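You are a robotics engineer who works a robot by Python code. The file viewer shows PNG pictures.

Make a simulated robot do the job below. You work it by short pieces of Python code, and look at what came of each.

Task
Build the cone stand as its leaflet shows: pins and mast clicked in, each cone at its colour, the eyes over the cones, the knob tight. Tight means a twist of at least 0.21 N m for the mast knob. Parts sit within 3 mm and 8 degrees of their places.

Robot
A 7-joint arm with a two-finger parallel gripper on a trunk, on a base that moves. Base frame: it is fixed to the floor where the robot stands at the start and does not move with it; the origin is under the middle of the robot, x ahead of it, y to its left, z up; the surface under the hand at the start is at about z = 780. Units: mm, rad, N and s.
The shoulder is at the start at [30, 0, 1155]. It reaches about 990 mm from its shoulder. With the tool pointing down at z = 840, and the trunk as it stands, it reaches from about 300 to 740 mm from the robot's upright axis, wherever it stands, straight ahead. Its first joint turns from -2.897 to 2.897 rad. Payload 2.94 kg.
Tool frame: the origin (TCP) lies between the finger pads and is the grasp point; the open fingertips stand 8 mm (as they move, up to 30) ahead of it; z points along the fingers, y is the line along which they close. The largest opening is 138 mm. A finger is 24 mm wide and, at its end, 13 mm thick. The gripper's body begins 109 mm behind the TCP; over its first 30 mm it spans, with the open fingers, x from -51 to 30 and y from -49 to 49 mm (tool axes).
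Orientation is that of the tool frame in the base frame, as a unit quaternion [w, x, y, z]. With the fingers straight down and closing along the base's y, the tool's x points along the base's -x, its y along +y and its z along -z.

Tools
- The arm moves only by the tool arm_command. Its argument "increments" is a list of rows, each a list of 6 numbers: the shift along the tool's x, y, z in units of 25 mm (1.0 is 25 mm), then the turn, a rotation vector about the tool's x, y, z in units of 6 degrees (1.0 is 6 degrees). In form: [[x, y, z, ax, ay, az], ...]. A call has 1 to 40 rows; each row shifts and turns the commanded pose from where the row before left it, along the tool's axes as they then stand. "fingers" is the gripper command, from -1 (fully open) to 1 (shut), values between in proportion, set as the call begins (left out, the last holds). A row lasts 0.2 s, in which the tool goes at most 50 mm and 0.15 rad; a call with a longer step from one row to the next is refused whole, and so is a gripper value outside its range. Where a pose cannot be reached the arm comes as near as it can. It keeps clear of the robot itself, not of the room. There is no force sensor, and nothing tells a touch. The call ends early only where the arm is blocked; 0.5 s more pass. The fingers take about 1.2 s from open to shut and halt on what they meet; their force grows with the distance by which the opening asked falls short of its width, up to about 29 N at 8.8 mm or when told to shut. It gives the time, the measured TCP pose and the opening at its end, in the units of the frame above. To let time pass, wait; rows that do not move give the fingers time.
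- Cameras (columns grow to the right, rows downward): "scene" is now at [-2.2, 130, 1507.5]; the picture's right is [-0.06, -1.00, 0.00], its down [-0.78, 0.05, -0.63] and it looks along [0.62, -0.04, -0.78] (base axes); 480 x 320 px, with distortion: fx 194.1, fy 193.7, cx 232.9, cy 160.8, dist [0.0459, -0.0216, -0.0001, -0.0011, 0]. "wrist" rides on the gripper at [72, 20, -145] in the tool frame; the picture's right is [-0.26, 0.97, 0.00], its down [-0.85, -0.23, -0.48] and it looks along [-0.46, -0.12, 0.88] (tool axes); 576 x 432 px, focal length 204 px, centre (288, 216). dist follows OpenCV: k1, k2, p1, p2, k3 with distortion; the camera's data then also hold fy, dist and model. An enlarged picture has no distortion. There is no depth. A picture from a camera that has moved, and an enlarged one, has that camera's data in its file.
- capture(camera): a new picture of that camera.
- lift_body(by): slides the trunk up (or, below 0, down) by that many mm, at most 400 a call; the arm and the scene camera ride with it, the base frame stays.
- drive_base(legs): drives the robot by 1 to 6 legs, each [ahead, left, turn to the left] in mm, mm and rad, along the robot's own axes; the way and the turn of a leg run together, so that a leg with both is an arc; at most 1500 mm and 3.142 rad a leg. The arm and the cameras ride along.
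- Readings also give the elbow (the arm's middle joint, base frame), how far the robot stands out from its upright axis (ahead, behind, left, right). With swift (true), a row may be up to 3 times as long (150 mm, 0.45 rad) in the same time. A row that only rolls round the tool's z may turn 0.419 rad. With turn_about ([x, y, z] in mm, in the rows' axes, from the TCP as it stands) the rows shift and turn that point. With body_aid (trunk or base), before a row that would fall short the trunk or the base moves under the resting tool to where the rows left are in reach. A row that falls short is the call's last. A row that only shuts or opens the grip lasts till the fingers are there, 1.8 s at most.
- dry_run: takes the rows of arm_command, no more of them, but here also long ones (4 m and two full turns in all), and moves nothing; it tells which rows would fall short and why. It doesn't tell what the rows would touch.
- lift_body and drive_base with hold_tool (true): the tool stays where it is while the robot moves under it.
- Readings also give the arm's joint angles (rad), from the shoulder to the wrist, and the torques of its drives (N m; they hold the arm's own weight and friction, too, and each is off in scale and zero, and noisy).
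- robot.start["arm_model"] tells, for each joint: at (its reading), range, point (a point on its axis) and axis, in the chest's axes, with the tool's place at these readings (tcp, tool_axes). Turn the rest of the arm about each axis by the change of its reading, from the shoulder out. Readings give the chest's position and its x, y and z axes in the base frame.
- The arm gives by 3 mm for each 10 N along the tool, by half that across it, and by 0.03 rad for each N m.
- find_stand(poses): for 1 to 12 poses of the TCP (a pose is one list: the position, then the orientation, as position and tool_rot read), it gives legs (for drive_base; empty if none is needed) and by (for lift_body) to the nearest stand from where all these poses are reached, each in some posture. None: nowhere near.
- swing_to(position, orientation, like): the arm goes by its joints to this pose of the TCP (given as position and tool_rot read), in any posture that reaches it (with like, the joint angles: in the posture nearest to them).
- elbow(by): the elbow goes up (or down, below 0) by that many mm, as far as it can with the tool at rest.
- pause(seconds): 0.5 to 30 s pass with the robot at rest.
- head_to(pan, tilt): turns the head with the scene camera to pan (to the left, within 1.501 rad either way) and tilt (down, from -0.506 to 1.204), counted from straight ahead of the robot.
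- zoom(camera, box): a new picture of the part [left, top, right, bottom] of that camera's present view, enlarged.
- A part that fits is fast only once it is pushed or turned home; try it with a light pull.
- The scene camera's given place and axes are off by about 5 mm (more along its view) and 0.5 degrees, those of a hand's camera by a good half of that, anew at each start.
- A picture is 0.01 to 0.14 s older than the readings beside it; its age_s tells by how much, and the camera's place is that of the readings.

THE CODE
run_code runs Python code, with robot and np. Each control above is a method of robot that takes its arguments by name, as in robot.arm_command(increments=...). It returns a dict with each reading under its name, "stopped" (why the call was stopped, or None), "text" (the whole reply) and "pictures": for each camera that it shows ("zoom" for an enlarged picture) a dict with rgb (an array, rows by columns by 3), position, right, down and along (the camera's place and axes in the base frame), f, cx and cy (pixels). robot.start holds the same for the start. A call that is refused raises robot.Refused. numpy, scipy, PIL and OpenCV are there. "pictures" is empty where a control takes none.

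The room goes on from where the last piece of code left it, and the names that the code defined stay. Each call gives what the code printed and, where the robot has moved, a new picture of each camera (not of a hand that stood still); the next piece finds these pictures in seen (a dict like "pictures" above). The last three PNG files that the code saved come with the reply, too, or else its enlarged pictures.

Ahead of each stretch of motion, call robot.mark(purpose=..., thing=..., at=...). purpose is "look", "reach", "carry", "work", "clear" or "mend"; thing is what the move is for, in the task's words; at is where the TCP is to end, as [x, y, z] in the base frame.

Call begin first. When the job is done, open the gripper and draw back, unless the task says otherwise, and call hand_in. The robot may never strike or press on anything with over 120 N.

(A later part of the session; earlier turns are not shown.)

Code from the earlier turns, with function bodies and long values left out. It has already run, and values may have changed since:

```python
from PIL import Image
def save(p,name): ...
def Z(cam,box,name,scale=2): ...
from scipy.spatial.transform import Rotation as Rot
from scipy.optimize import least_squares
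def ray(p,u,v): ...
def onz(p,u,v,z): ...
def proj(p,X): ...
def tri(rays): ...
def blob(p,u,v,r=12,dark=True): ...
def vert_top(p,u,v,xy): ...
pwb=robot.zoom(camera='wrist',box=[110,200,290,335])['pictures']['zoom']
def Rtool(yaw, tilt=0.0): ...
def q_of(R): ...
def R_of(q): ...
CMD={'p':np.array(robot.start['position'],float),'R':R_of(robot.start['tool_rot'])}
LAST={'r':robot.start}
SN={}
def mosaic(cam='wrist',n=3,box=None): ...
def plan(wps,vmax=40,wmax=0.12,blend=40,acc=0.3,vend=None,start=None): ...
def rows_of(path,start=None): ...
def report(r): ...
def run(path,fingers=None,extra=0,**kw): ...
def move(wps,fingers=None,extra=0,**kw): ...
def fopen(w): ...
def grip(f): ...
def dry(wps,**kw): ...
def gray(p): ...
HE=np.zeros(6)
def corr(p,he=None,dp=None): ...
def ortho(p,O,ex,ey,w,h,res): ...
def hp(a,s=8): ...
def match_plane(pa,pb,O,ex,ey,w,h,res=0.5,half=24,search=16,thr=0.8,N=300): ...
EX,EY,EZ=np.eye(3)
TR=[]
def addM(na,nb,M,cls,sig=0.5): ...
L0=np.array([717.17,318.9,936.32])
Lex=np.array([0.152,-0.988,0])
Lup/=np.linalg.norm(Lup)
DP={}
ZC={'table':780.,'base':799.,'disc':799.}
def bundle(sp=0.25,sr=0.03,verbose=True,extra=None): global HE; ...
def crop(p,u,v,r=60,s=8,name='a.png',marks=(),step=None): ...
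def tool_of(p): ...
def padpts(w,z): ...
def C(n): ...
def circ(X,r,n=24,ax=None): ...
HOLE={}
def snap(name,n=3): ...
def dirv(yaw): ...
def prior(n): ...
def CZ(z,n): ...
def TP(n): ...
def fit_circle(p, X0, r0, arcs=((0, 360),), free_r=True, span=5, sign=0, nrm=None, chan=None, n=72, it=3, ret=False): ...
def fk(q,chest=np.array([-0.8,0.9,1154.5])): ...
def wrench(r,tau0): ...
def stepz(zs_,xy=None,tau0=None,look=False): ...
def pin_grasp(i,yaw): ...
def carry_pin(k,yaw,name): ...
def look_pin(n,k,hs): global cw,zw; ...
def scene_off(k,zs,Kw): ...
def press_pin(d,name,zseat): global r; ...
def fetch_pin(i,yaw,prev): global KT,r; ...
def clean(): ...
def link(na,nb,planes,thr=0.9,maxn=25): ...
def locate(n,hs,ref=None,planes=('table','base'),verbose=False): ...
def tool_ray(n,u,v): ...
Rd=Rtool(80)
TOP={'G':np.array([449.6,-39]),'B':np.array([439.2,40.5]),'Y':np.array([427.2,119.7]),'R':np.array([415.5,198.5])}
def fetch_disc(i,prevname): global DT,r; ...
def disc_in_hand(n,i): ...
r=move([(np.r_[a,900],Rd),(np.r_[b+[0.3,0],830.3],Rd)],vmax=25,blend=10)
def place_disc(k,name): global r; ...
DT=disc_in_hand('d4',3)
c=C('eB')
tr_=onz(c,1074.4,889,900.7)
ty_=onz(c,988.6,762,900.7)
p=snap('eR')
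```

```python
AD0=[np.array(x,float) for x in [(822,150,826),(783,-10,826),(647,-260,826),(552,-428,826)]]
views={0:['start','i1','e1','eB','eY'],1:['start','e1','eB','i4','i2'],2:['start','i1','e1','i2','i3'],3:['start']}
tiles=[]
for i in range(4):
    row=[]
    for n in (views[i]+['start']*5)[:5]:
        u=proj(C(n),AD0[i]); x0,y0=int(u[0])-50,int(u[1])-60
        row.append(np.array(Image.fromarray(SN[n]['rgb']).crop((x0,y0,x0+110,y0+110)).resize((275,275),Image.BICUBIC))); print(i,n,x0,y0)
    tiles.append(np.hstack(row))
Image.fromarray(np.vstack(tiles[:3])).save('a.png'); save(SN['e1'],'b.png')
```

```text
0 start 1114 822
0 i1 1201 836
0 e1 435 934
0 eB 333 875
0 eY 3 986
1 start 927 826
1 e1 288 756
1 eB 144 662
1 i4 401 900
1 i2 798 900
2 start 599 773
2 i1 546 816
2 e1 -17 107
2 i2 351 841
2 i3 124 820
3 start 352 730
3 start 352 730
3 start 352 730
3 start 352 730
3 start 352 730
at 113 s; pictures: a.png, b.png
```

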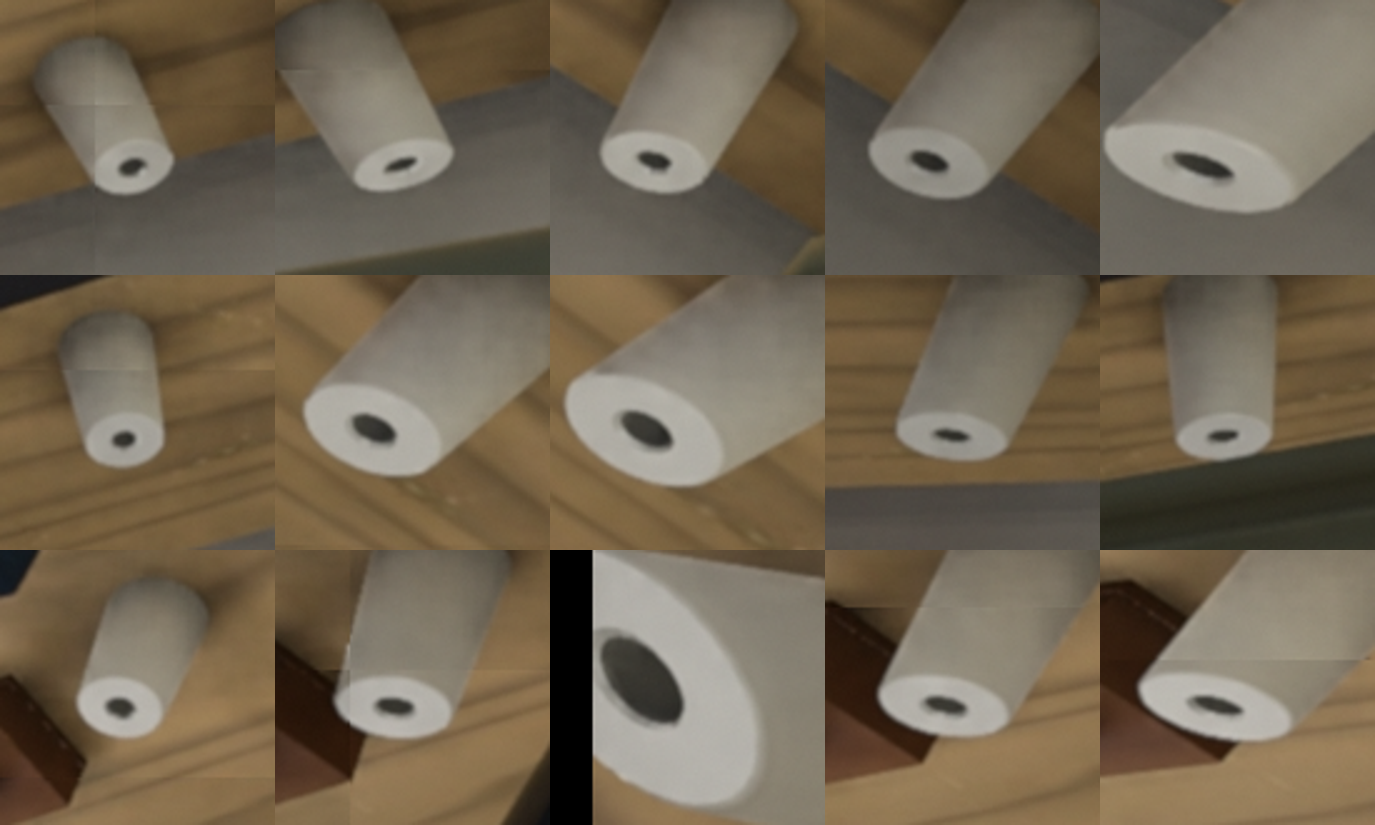

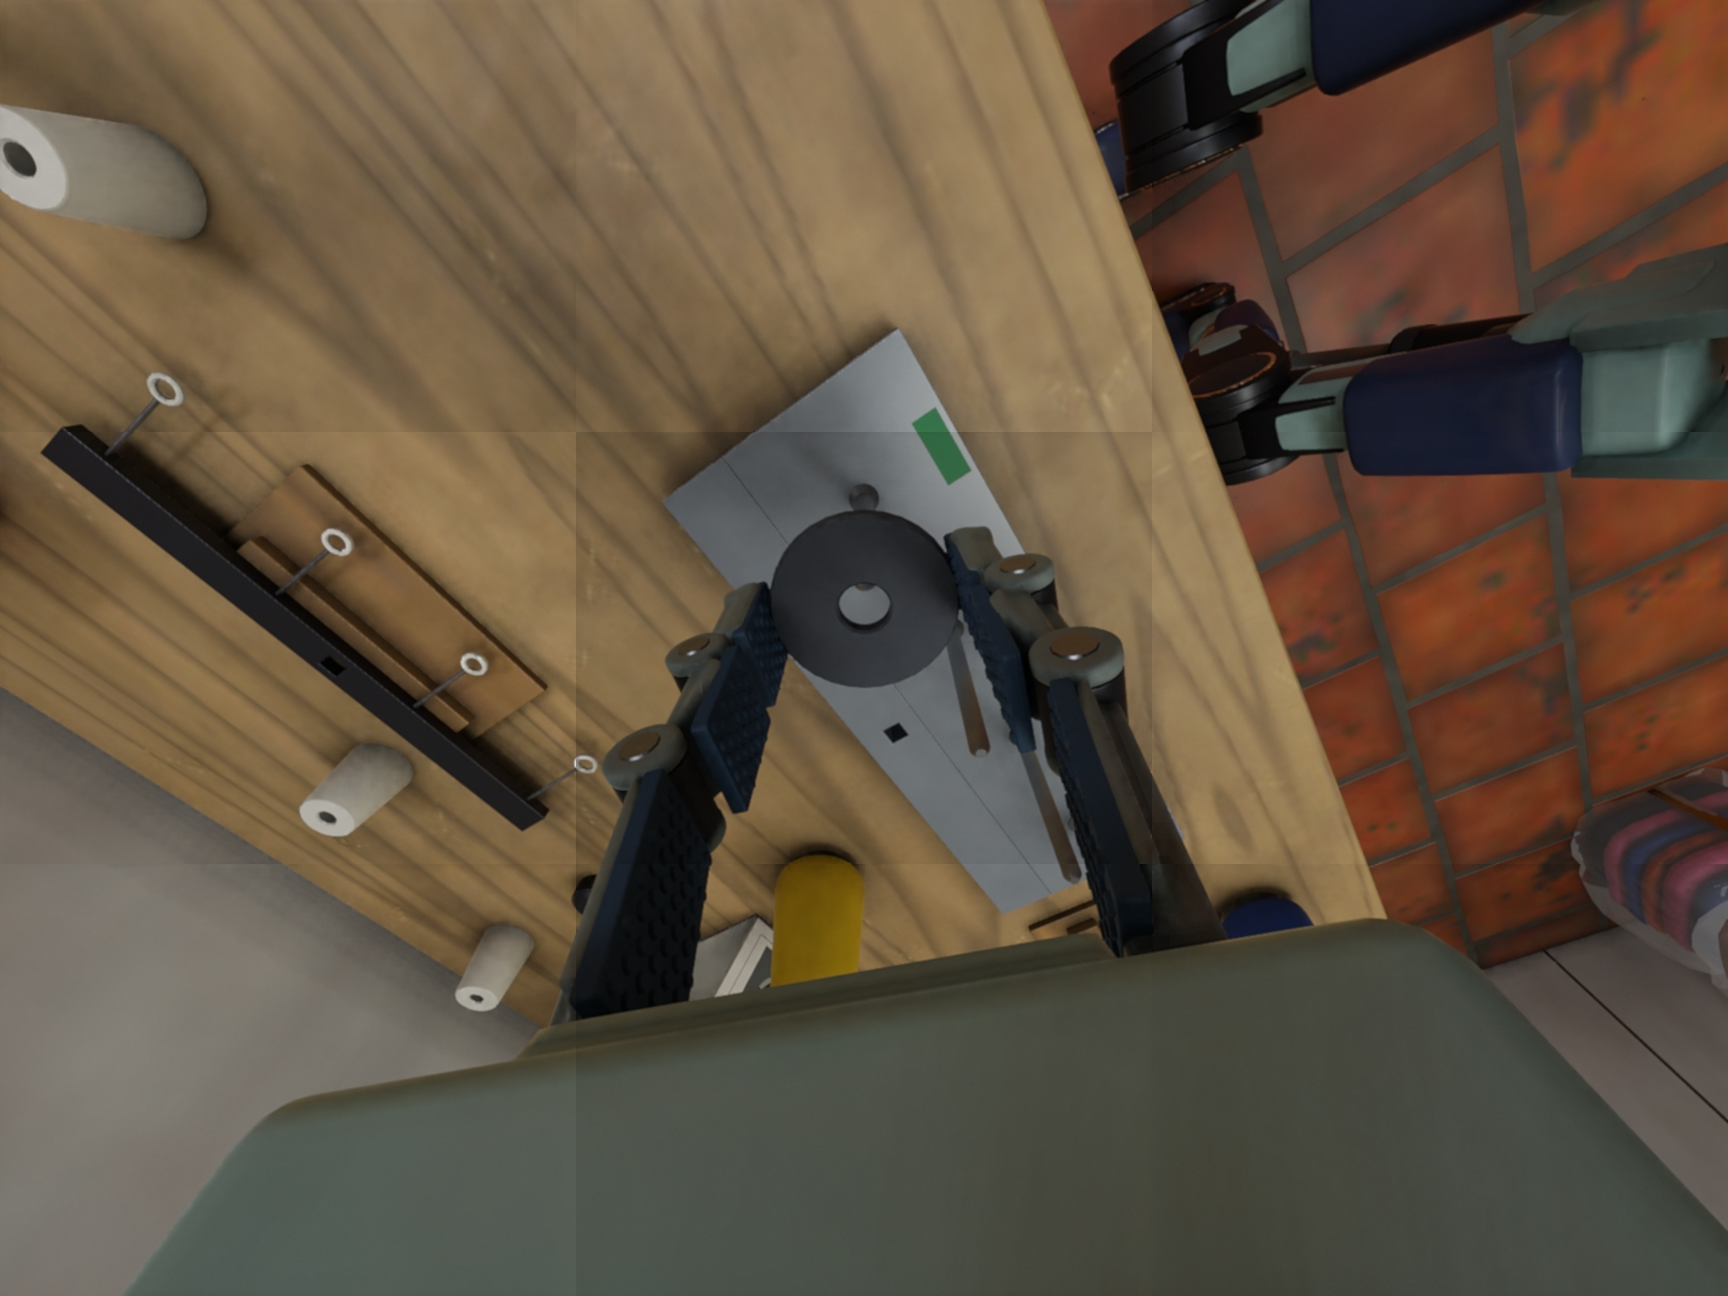

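```python
pk={0:[('start',1114,822,133,166),('i1',1201,836,402-275,164),('e1',435,934,654-550,161),('eB',333,875,929-825,162),('eY',3,986,1203-1100,167)],
    1:[('start',927,826,124,439-275),('e1',288,756,373-275,429-275),('eB',144,662,645-550,429-275),('i4',401,900,951-825,436-275),('i2',798,900,1224-1100,436-275)],
    2:[('start',599,773,120,707-550),('i1',546,816,394-275,707-550),('e1',-17,107,641-550,680-550),('i2',351,841,944-825,706-550),('i3',124,820,1216-1100,706-550)]}
AD=[]
for i in range(3):
    X,e=tri([ray(C(n),x0+u/2.5,y0+v/2.5) for n,x0,y0,u,v in pk[i]]); print(X,np.round(e,2)); AD.append(X)
zt_=np.mean([a[2] for a in AD])
AD.append(onz(CZ(pwb,'start'),148/2,401/2,zt_)); print(AD[3])
c=C('e1'); print(fit_circle(c,AD[1],13,span=6), fit_circle(c,AD[1],5,span=3))
print(fit_circle(c,np.r_[AD[1][:2],781],17,((-70,70),),span=8), fit_circle(c,np.r_[AD[2][:2],781],17,((-70,70),),span=12))
# legs
print('thigh cover lower corner', tri([ray(C('e1'),1355,472),ray(C('eR'),1405,122)]))
for z in (600,700,780): print(z,onz(C('e1'),1575,410,z),onz(C('e1'),1680,400,z))
print('table edge',onz(C('e1'),1045,0,781),onz(C('e1'),1385,915,781))
```

```text
[832.29 151.91 824.94] [0.38 0.12 0.18 0.26 0.25]
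[790.28 -11.77 825.32] [0.28 0.18 0.21 0.13 0.26]
[ 649.15 -263.64  825.57] [0.05 0.02 0.07 0.02 0.06]
[ 549.52 -429.51  825.28]
(array([790.9 , -11.44, 825.32]), 13.84, 0.115) (array([790.33, -11.87, 825.32]), 4.17, 0.147)
(array([789.89, -11.78, 781.  ]), 17.19, 0.187) (array([ 650.13, -264.42,  781.  ]), 18.22, 0.048)
thigh cover lower corner (array([100.02, 168.77, 573.83]), [2.357299620004748, 2.357299620004706])
600 [-32.39 175.1  600.  ] [-102.25  200.42  600.  ]
700 [ 62.21 116.26 700.  ] [  6.93 136.3  700.  ]
780 [137.88  69.19 780.  ] [ 94.28  84.99 780.  ]
table edge [ 319.69 -166.77  781.  ] [237.91 406.54 781.  ]
at 113 s; pictures: none, as the robot has not moved
```

```python
print('leaflet bottom right',tri([ray(C('h1'),418,492),ray(C('g1'),333,553),ray(C('e1'),757,917)]))
Ln=np.cross(Lex,Lup); LP=np.array([t['X'] for t in TR if t['cls'] is None and abs((t['X']-L0)@Ln)<12 and t['X'][1]>230 and t['X'][2]>800]); cen=LP.mean(0); Ln=np.linalg.svd(LP-cen)[2][2]; print(len(LP),cen,Ln)
def onplane(p,u,v,O,n): o,d=ray(p,u,v); return o+d*((O-o)@n)/(d@n)
print('top right',onplane(C('h1'),83,1246,cen,Ln),'bottom right',onplane(C('h1'),418,492,cen,Ln),'stand foot',onz(C('i1'),1332,833,781),onz(C('start'),1237,839,781))
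print('yellow top',tri([ray(C('h1'),186,447),ray(C('i1'),1526,735),ray(C('eR'),149,1027)]))
print('green top',tri([ray(C('start'),410,772),ray(C('i1'),186,873)]))
print('knob',tri([ray(C('start'),1124,789),ray(C('i1'),1215,792),ray(C('h1'),272,595)]))
print('bar hole',tri([ray(C('start'),887,845),ray(C('i1'),908,863),ray(C('e1'),333,665)]))
for a_,b_ in [((738,838),(165,389)),((819,811),(337,542)),((905,782),(474,664)),((995,751),(585,764))]: print('eye',tri([ray(C('start'),*a_),ray(C('e1'),*b_)]))
save(SN['i4'],'a.png'); save(SN['i2'],'b.png')
```

```text
leaflet bottom right (array([649.71, 204.12, 785.72]), [0.26234061748080545, 0.15028012904894275, 0.20233946542742492])
193 [680.4  320.54 870.14] [ 0.86  0.13 -0.5 ]
top right [ 797.05  227.07 1045.63] bottom right [649.11 204.83 787.02] stand foot [840.14 235.15 781.  ] [839.6  234.68 781.  ]
yellow top (array([589.28, 188.91, 892.43]), [0.47739716685959593, 0.40966484236622647, 0.7729256428987538])
green top (array([ 499.55, -334.55,  893.67]), [0.09601898779729191, 0.09601898779731446])
knob (array([739.15, 133.74, 792.11]), [1.2893301073495205, 0.5461751101121562, 1.080468850672227])
bar hole (array([737.16, -79.13, 801.59]), [0.3869484693703687, 0.29375627269058113, 0.2797002049789747])
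eye (array([ 696.8 , -206.45,  798.44]), [0.10243846627365094, 0.1024384662736645])
eye (array([ 684.48, -126.72,  799.32]), [0.05860246291273155, 0.058602462912709645])
eye (array([673.52, -47.31, 798.56]), [0.0017816239861594783, 0.0017816239860893972])
eye (array([661.11,  31.41, 799.51]), [0.47407710168004136, 0.47407710167994266])
at 113 s; pictures: a.png, b.png
```

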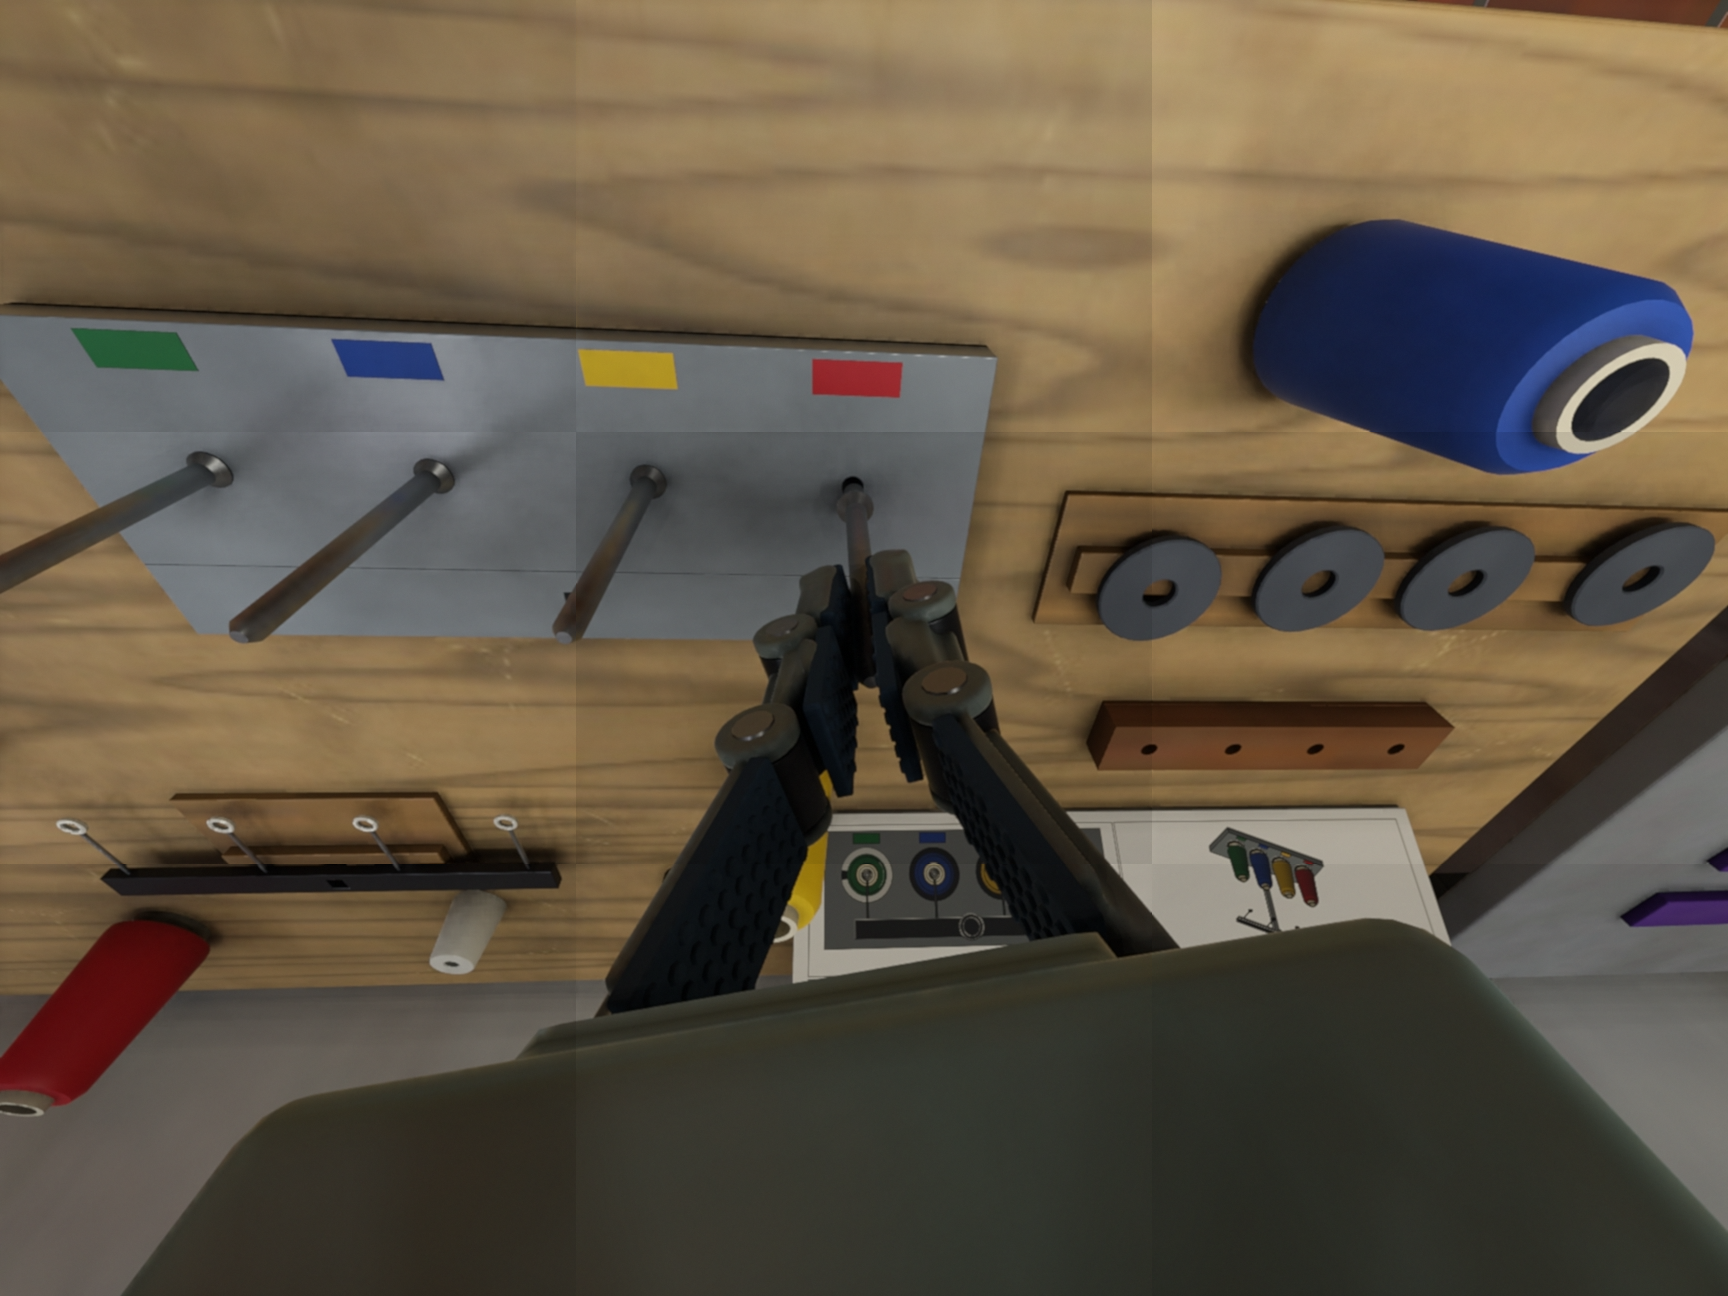

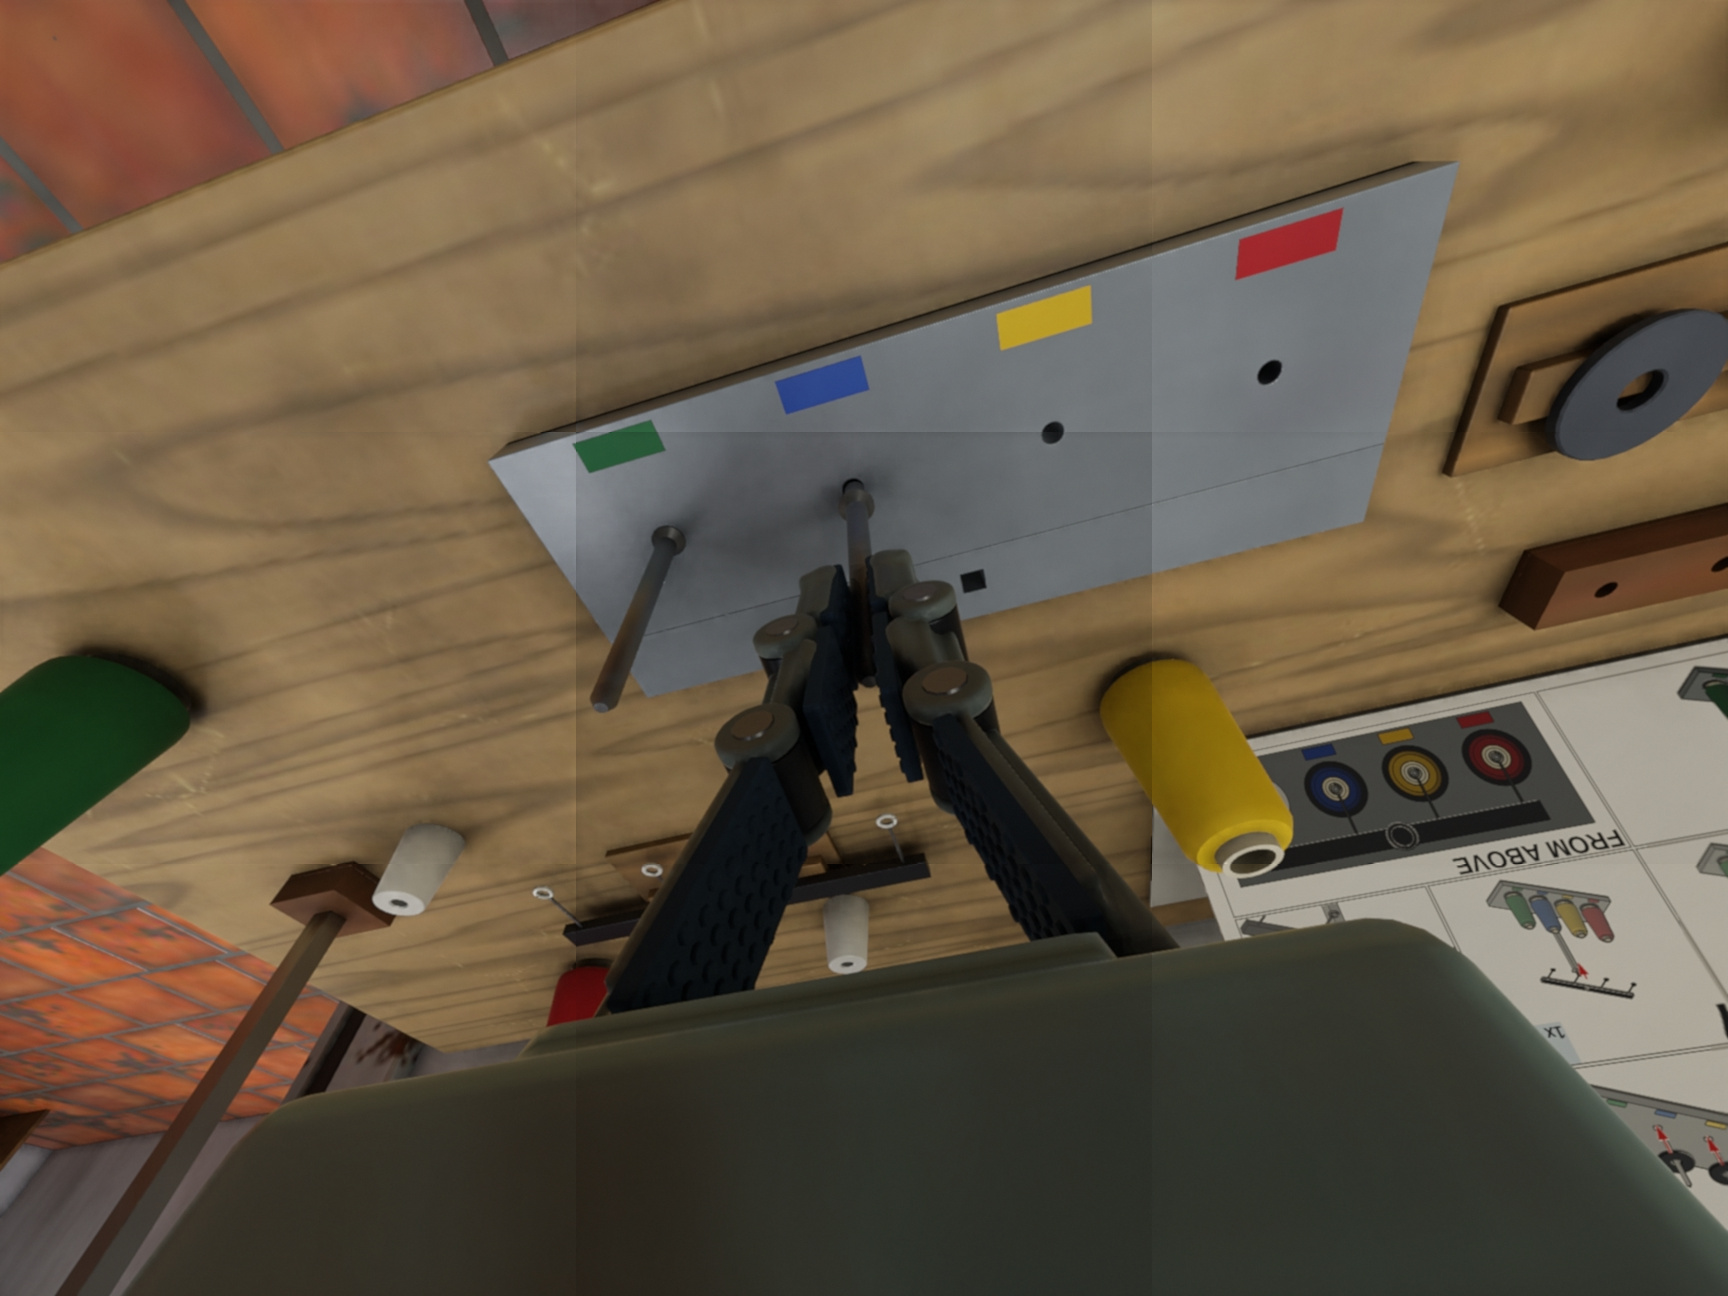

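```python
p0=CMD['p'].copy()
robot.mark(purpose='clear',thing='disc 4',at=[p0[0],p0[1],945])
grip(fopen(72)); Z('wrist',[216,146,360,254],'b.png',1)
robot.mark(purpose='reach',thing='insert 1',at=[826,150,824])
r=move([(np.r_[p0[:2],965],Rd),([455,115,975],Rtool(25,10))],blend=[26])
pre=dict(r); preCMD=dict(CMD)
r=robot.drive_base(legs=[[65,0,0.1]]); LAST['r']=r; print(r['text'])
```

```text
t 113.3 pos [415.8, 197.4, 828.7] err [ 0.83  0.06 -1.6 ] rot err [-0.09 -0.07  0.02] grip 72.0 stopped None q [-0.169, 0.742, 0.363, 2.014, -0.546, 0.482, -0.461] chest z 1155.2
t 116.7 pos [455.5, 115.6, 975.2] err [0.5 0.6 0.2] rot err [-0.08  0.35  0.15] grip 72.0 stopped None q [0.052, 0.326, 0.337, 2.126, -0.145, 0.545, -0.063] chest z 1155.2
clock: 117.8
position: [506.2, 164.9, 974.7]
tool_rot: [0.084, -0.267, 0.96, 0.024]
grip_width: 72.0
joint angles: [0.052, 0.325, 0.337, 2.129, -0.147, 0.536, -0.063]
joint torques: [0.86, -7.68, 0.99, -3.61, 0.21, -0.43, -0.2]
elbow: [239.2, 25.5, 1483.5]
trunk travel left (down, up): [-375.0, 78.0]
robot x, y, heading: [65.8, 1.4, 0.098]
stands out: [491.0, 283.0, 283.0, 283.0]
chest position: [66.0, 3.1, 1154.8]
chest axes: [[0.9948, 0.1015, -0.0003], [-0.1015, 0.9948, -0.0001], [0.0003, 0.0001, 1.0]]
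head pan, tilt: [-0.065, 0.895]
at 118 s; pictures: scene, wrist, b.png
```

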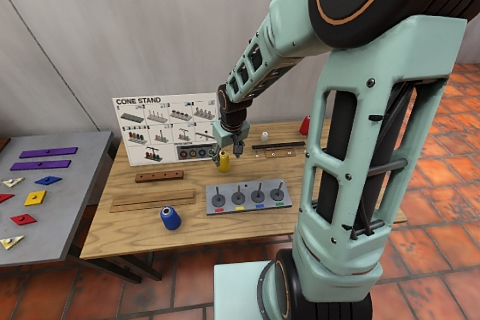

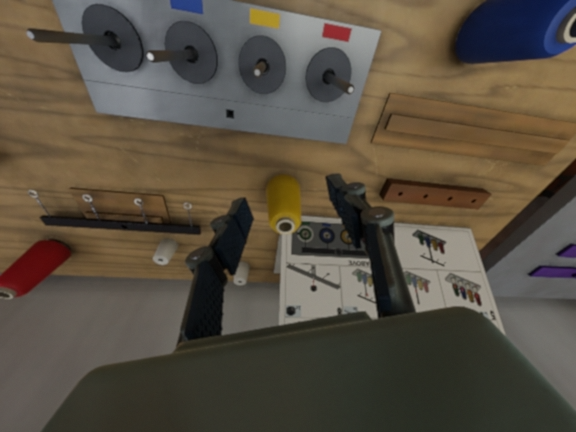

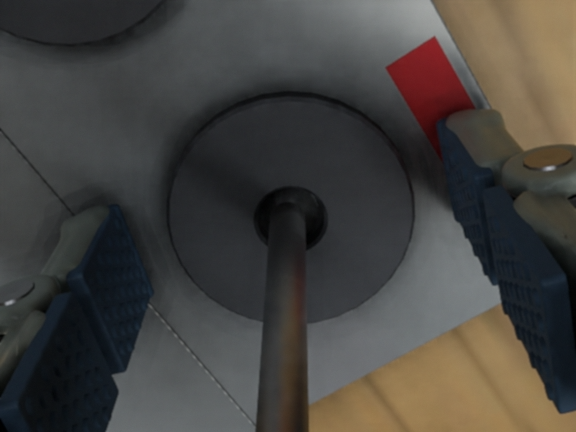

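```python
Lc,Lnn=cen,Ln; Lup=np.cross(Lnn,Lex); Lup*=np.sign(Lup[2]); Lex=np.cross(Lup,Lnn); Lex*=np.sign(-Lex[1]); L0=Lc+Lup*60
OFF=np.zeros(3)
def tab_free(X):
    x,y=X[:2]; a=0.989*x+0.146*y; b=-0.146*x+0.989*y
    return 305<a<880 and not(385<a<540 and -175<b<205) and not (420<a<620 and 215<b<580) and not(a>630 and b>95) and not (640<a<760 and -340<b<-20)
def loc(n,refs,sp=1.0,sr=0.08,search=12,thr=0.88,lim=3.0,planes=('table','base','leaf'),quiet=False):
    s=SN[n]; prior(n); DP[n]=np.zeros(6); pts=[]
    B=C(n); gray(B)
    for ref in refs:
        A=C(ref)
        for cls in planes:
            if cls=='table': M=[m for m in match_plane(A,B,np.array([600,50,ZC['table']]),EX,EY,700,1100,search=search,thr=thr) if tab_free(m[2])]
            elif cls=='leaf': M=match_plane(A,B,L0,Lex,Lup,460,330,res=0.5,half=16,search=search,thr=thr)
            else: M=match_plane(A,B,np.array([445,80,ZC['base']]),EX,EY,220,380,res=0.4,half=20,search=search,thr=thr)
            M=[m for m in M if np.linalg.norm(m[3])<lim][:25]
            pts+=[(m[2],m[1],cls) for m in M]
    if len(pts)<4: print('loc: too few',len(pts)); return TP(n)
    X=np.array([p[0] for p in pts]); U=np.array([p[1] for p in pts]); dist=np.linalg.norm(X-B['position'],axis=1)
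    def f(d):
        r=((proj(corr(s,HE,d),X)-U)/np.maximum(0.6,0.25*612/dist)[:,None]).ravel(); r=np.sign(r)*np.sqrt(4*np.log1p(r*r/4))
        return np.r_[r,d/np.array([sp]*3+[sr]*3)]
    o=least_squares(f,np.zeros(6),diff_step=None,x_scale=[1,1,1,.1,.1,.1]); DP[n]=o.x
    P,R=TP(n)
    if not quiet: print(n,'pts',{c:sum(p[2]==c for p in pts) for c in planes},'dp',o.x,'rms',round(float(np.sqrt((o.fun[:-6]**2).mean())),2),'P',P,'P-cmd',P-s['cmd'],'P-read',P-s['tcp'],'rot-cmd',np.degrees((R*s['cmdR'].inv()).as_rotvec()))
    return P,R
CMD['p']=np.array(r['position']); CMD['R']=R_of(r['tool_rot'])
p=snap('s2'); P,R=loc('s2',['start','i4','i3','h1'],sp=3,sr=0.3,search=16,lim=7)
print('predicted ride',np.array([66.0,3.1,0])+Rot.from_euler('z',0.1017).apply(preCMD['p']-[-0.8,0.9,0]), np.degrees((R*(Rot.from_euler('z',0.1017)*preCMD['R']).inv()).as_rotvec()))
c=C('s2'); crop(c,600,170,560,1,'a.png',[proj(c,np.r_[TOP[k],900.7]) for k in 'GBYR']+[proj(c,circ(HOLE[k]+[0,0,6],28,60)) for k in 'GBYR'])
```

```text
s2 pts {'table': 45, 'base': 18, 'leaf': 89} dp [-0.1  -0.    0.19 -0.03  0.07 -0.05] rms 0.92 P [506.01 164.65 974.85] P-cmd [-0.19 -0.25  0.15] P-read [-0.19 -0.25  0.15] rot-cmd [-0.08  0.07  0.03]
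predicted ride [507.86 162.89 975.  ] [-0.    0.09  0.29]
a.png origin 40 -250 scale 1
at 118 s; pictures: a.png
```

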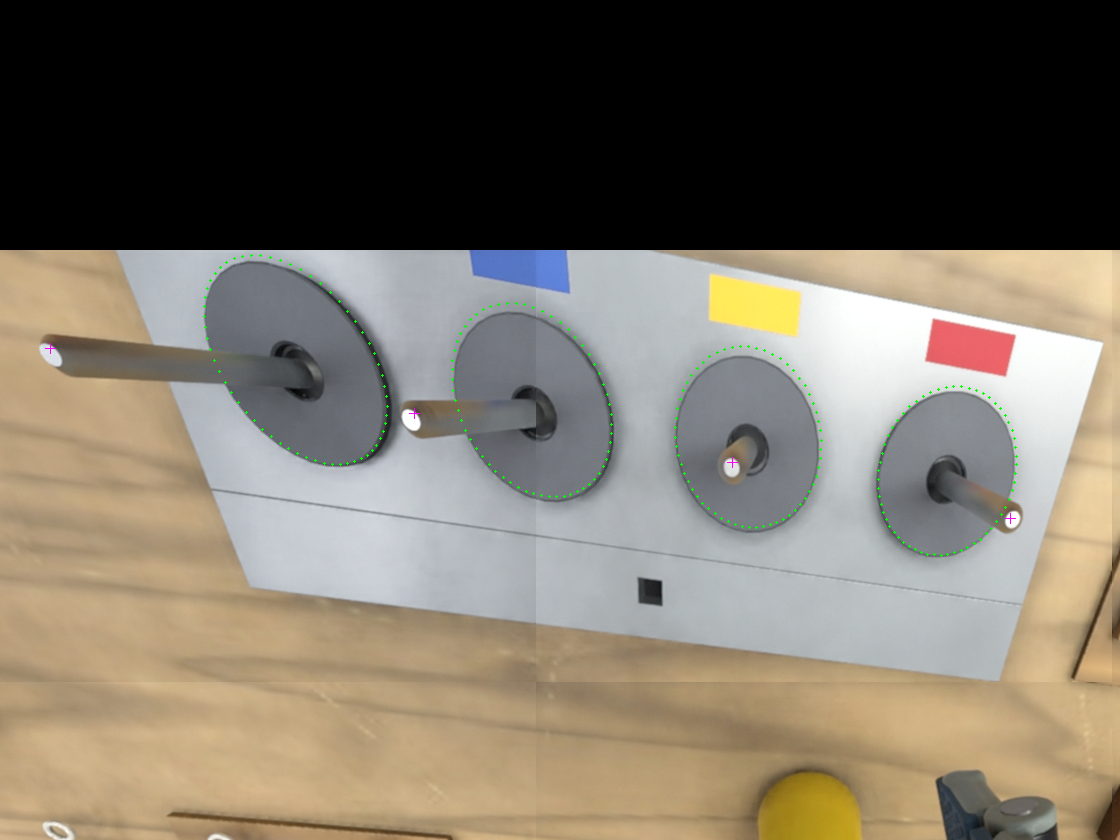

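```python
c=C('s2')
print('mast hole',onz(c,*blob(c,690,341,22)[:2],ZC['base']),HOLE['M'])
for k in 'GBYR':
    X=fit_circle(c,HOLE[k]+[1,0,5.5],28,span=8); Hh=fit_circle(c,X[0],8.3,((0,360),),span=3); print(k,X,X[0]-HOLE[k],Hh)
ce=C('eR')
for z in (805,806.5,808): print(z,fit_circle(ce,np.r_[HOLE['Y'][:2],z],28,span=10),fit_circle(c,np.r_[HOLE['Y'][:2],z],28,span=10))
for k,u in dict(G=(91,104),B=(451,169),Y=(771,217),R=(1052,269)).items():
    b_=blob(c,*u,13,dark=False); T=onz(c,b_[0],b_[1],900.7); print(k,T,TOP[k]); TOP[k]=T[:2]
print(tri([ray(c,771.5,217),ray(ce,471,413)]))
zs=Z('scene',[200,170,296,234],'a.png')
```

```text
mast hole [490.41  87.93 800.68] [488.5   88.42 801.  ]
G (array([449.81, -38.72, 806.6 ]), 27.87, 0.064) [ 1.26 -0.53  5.5 ] (array([449.96, -39.3 , 806.6 ]), 8.29, 0.068)
B (array([439.02,  41.27, 806.55]), 28.17, 0.134) [1.88 0.55 5.5 ] (array([439.19,  40.55, 806.55]), 8.27, 0.067)
Y (array([428.08, 119.59, 806.5 ]), 27.89, 0.043) [ 2.37 -0.03  5.5 ] (array([428.1, 119.6, 806.5]), 8.3, 0.004)
R (array([415.53, 198.36, 806.42]), 28.01, 0.112) [ 1.23 -0.2   5.5 ] (array([415.45, 198.85, 806.42]), 8.2, 0.093)
805 (array([428.28, 119.41, 805.  ]), 28.16, 0.094) (array([428.16, 119.52, 805.  ]), 28.04, 0.033)
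806.5 (array([427.89, 119.5 , 806.5 ]), 27.91, 0.09) (array([428.08, 119.58, 806.5 ]), 27.9, 0.033)
808 (array([427.51, 119.58, 808.  ]), 27.66, 0.09) (array([428.02, 119.64, 808.  ]), 27.76, 0.047)
G [451.22 -39.8  900.7 ] [449.6 -39. ]
B [440.97  39.51 900.7 ] [439.2  40.5]
Y [428.37 119.75 900.7 ] [427.2 119.7]
R [418.33 200.16 900.7 ] [418.17 198.75]
(array([428.19, 119.59, 901.06]), [0.11007262240698351, 0.11007262240697385])
at 118 s; pictures: a.png
```

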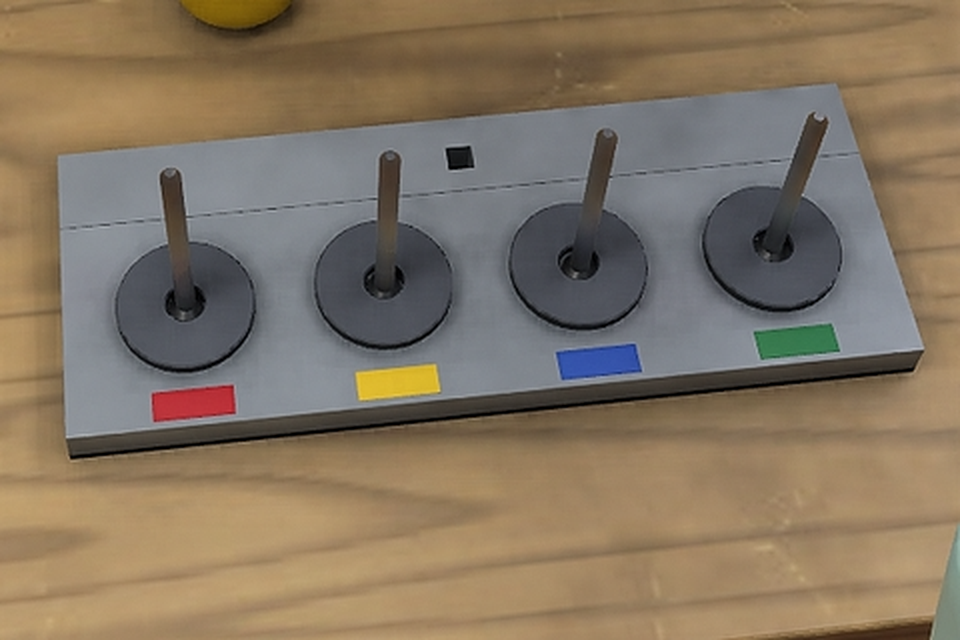

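```python
B=C('s2')
for ref in ['start','i1','i2','i3','i4','e1','eB','eY','eR']:
    A=C(ref); out=[]
    M=[m for m in match_plane(A,B,np.array([600,50,ZC['table']]),EX,EY,700,1100,search=12,thr=0.88) if tab_free(m[2]) and np.linalg.norm(m[3])<4]
    out.append((len(M),np.round(np.median([m[3] for m in M],0),2) if M else None))
    M=[m for m in match_plane(A,B,np.array([445,80,ZC['base']]),EX,EY,220,380,res=0.4,half=20,search=12,thr=0.88) if np.linalg.norm(m[3])<4]
    out.append((len(M),np.round(np.median([m[3] for m in M],0),2) if M else None))
    print(ref,out)
print(ZC,HE)
```

```text
start [(18, array([ 0.01, -0.03,  0.  ])), (7, array([0.05, 0.04, 0.  ]))]
i1 [(1, array([-0.09, -0.1 ,  0.  ])), (3, array([0.03, 0.09, 0.  ]))]
i2 [(6, array([-0.04, -0.16,  0.  ])), (7, array([-0.01,  0.11,  0.  ]))]
i3 [(9, array([ 0.06, -0.05,  0.  ])), (4, array([ 0.02, -0.06,  0.  ]))]
i4 [(16, array([ 0.05, -0.03,  0.  ])), (2, array([-0.07,  0.05,  0.  ]))]
e1 [(7, array([-0.22, -0.06,  0.  ])), (4, array([-0.1 ,  0.27,  0.  ]))]
eB [(18, array([-0.13,  0.05,  0.  ])), (2, array([-0.25,  0.22,  0.  ]))]
eY [(4, array([-0.05, -0.08,  0.  ])), (3, array([0.09, 0.05, 0.  ]))]
eR [(1, array([-0.41,  3.73,  0.  ])), (4, array([-0.14,  0.06,  0.  ]))]
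{'table': np.float64(780.8236736677783), 'base': np.float64(800.6778550835086), 'disc': np.float64(800.0949250785617)} [-1.07 -0.77  0.79 -0.17  0.18  0.22]
at 118 s; pictures: none, as the robot has not moved
```

```python
for t in TR:
    if t['name'] and t['name'][0]=='h': HOLE[t['name'][1]]=t['X'].copy()
HOLE['G']=2*HOLE['B']-HOLE['Y']; print(HOLE)
def grasp_pose(xy,zc,yaw,tilt,zt=22,dy=0.0):
    R=Rtool(yaw,tilt); return np.r_[xy[:2],zc]-R.apply([0,dy,zt]),R
g,Ra=grasp_pose(AD[0],802,13,15); print(g)
wps=[([620,105,965],Rtool(16,13)),(g+[-12,-3,85],Ra),(g+[0,0,48],Ra)]
dry(wps+[(g,Ra)],blend=[60,40,10])
robot.mark(purpose='reach',thing='insert 1',at=list(g))
r=move(wps,fingers=fopen(50),blend=[70,30])
p=snap('a1'); loc('a1',['s2','start','eB','h1']); save(p,'a.png')
```

```text
{'R': array([415.85, 198.4 , 800.57]), 'Y': array([427.29, 119.22, 800.64]), 'B': array([438.74,  40.08, 800.69]), 'G': array([450.19, -39.07, 800.73]), 'M': array([490.27,  87.93, 800.64])}
[826.74 150.63 823.25]
14 rows: every row is in reach
t 120.9 pos [827.6, 147.6, 872.1] err [ 0.86 -3.03  0.85] rot err [-0.09 -0.05  0.08] grip 50.1 stopped None q [-0.028, 1.194, 0.152, 0.834, -0.171, 0.862, 0.035] chest z 1154.8
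a1 pts {'table': 14, 'base': 0, 'leaf': 0} dp [-0.17 -0.56 -0.12 -0.04  0.01  0.06] rms 1.53 P [827.17 148.08 871.69] P-cmd [ 0.43 -2.55  0.44] P-read [-0.43  0.48 -0.41] rot-cmd [-0.27 -0.01  0.04]
at 121 s; pictures: scene, wrist, a.png
```

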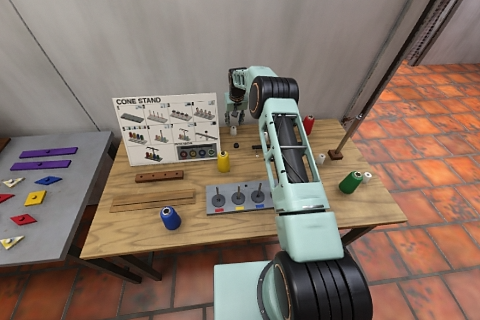

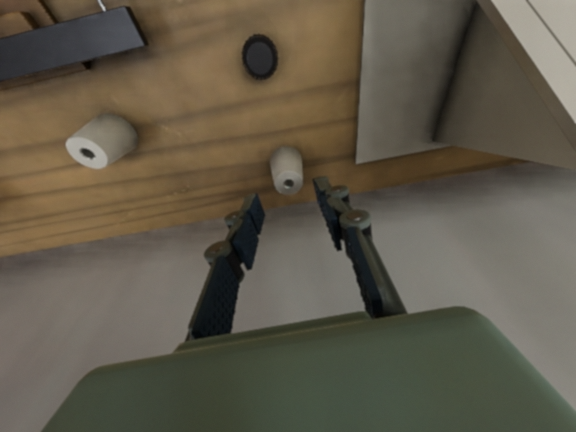

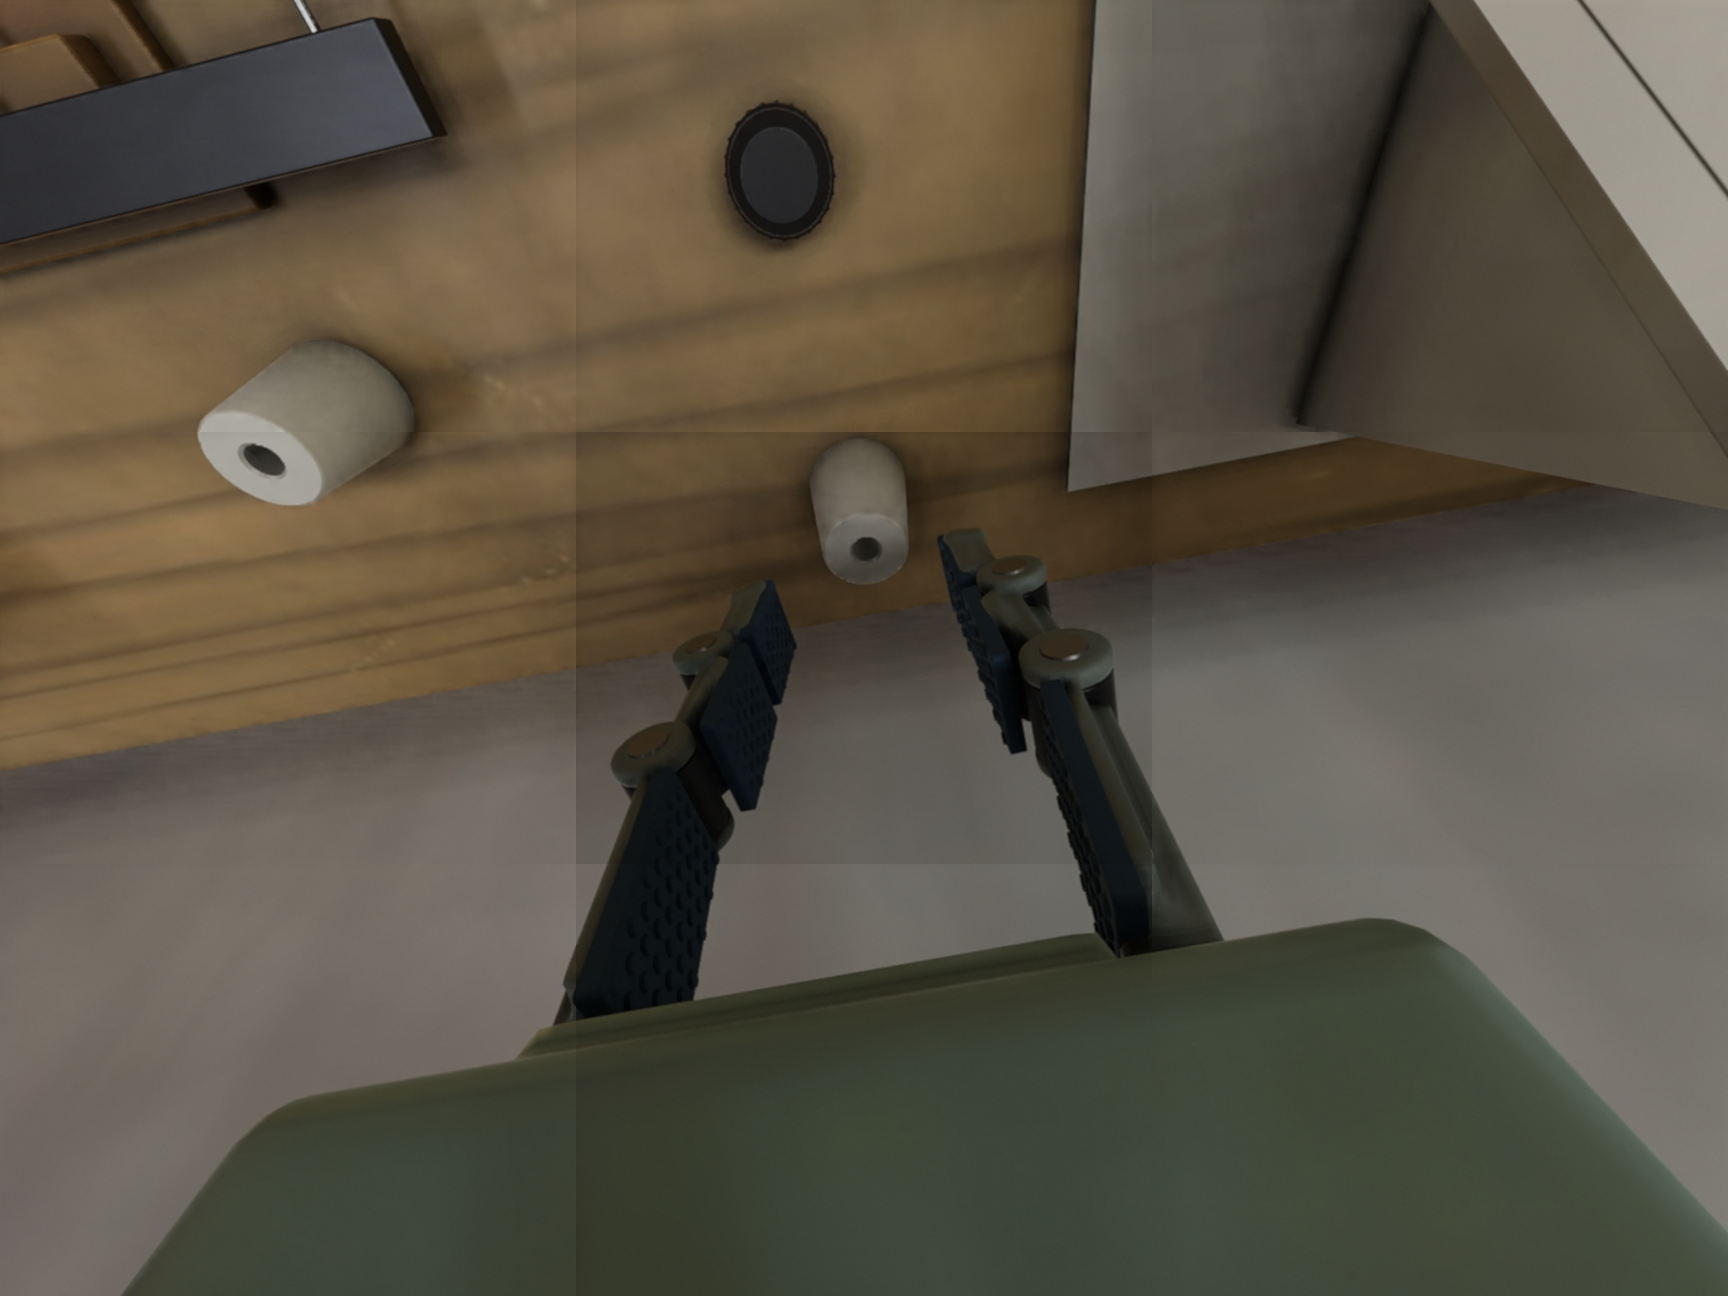

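```python
CMD['p']=CMD['p']+[0.6,-2.6,0.2]
c=C('a1'); P,R=TP('a1')
for i,u in [(0,(865.5,548.5)),(1,(262,459))]:
    X=fit_circle(c,onz(c,*u,825.3),13.8,span=5); Hh=fit_circle(c,X[0],5.5,span=3); print(i,X,Hh,AD[i]); 
    Bm=fit_circle(c,np.r_[X[0][:2],781.2],17.5,((-60,60),),span=8,free_r=False); print('bottom',Bm)
    AD[i]=X[0]
print('knob top',fit_circle(c,onz(c,779,175,797),10,span=6),[tri([ray(c,779,175),ray(C('start'),1124,789),ray(C('i1'),1215,792)])])
g,Ra=grasp_pose(AD[0],802,13,15)
r=move([(g+[0,0,25],Ra),(g,Ra)],vmax=20,blend=10)
p=snap('a1g'); P,R=loc('a1g',['a1','s2'])
c=C('a1g'); X=fit_circle(c,AD[0],13.8,span=8); AT=R.inv().apply(X[0]-P); print(X,AT)
crop(c,865,600,160,4,'a.png',[proj(c,circ(X[0],13.8,60)),proj(c,circ(X[0]-[0,0,44.3],17.5,60))])
```

```text
0 (array([831.69, 151.52, 825.3 ]), 13.93, 0.093) (array([831.19, 151.66, 825.3 ]), 4.58, 0.098) [832.29 151.91 824.94]
bottom (array([831.42, 151.6 , 781.2 ]), 17.5, 0.055)
1 (array([790.41, -11.8 , 825.3 ]), 13.51, 0.079) (array([790.54, -11.93, 825.3 ]), 5.2, 0.098) [790.28 -11.77 825.32]
bottom (array([790.5 , -11.26, 781.2 ]), 17.5, 0.038)
knob top (array([737.02, 134.26, 797.  ]), 9.72, 0.042) [(array([737.03, 133.4 , 793.1 ]), [0.6077690779018617, 0.8126445202668089, 0.4517844702090616])]
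t 122.5 pos [826.3, 152.8, 825.3] err [0.16 2.56 2.05] rot err [-0.08 -0.16  0.07] grip 50.1 stopped None q [-0.038, 1.274, 0.143, 0.815, -0.175, 0.799, 0.042] chest z 1154.8
a1g pts {'table': 18, 'base': 0, 'leaf': 0} dp [-0.36  0.1  -0.94 -0.06 -0.08  0.05] rms 1.36 P [825.64 151.97 823.33] P-cmd [-0.5   1.74  0.08] P-read [-0.66 -0.83 -1.97] rot-cmd [-0.23  0.    0.05]
(array([832.07, 151.81, 825.3 ]), 13.33, 0.05) [-6.52 -1.62 -0.3 ]
a.png origin 705 480 scale 4
at 123 s; pictures: scene, wrist, a.png
```

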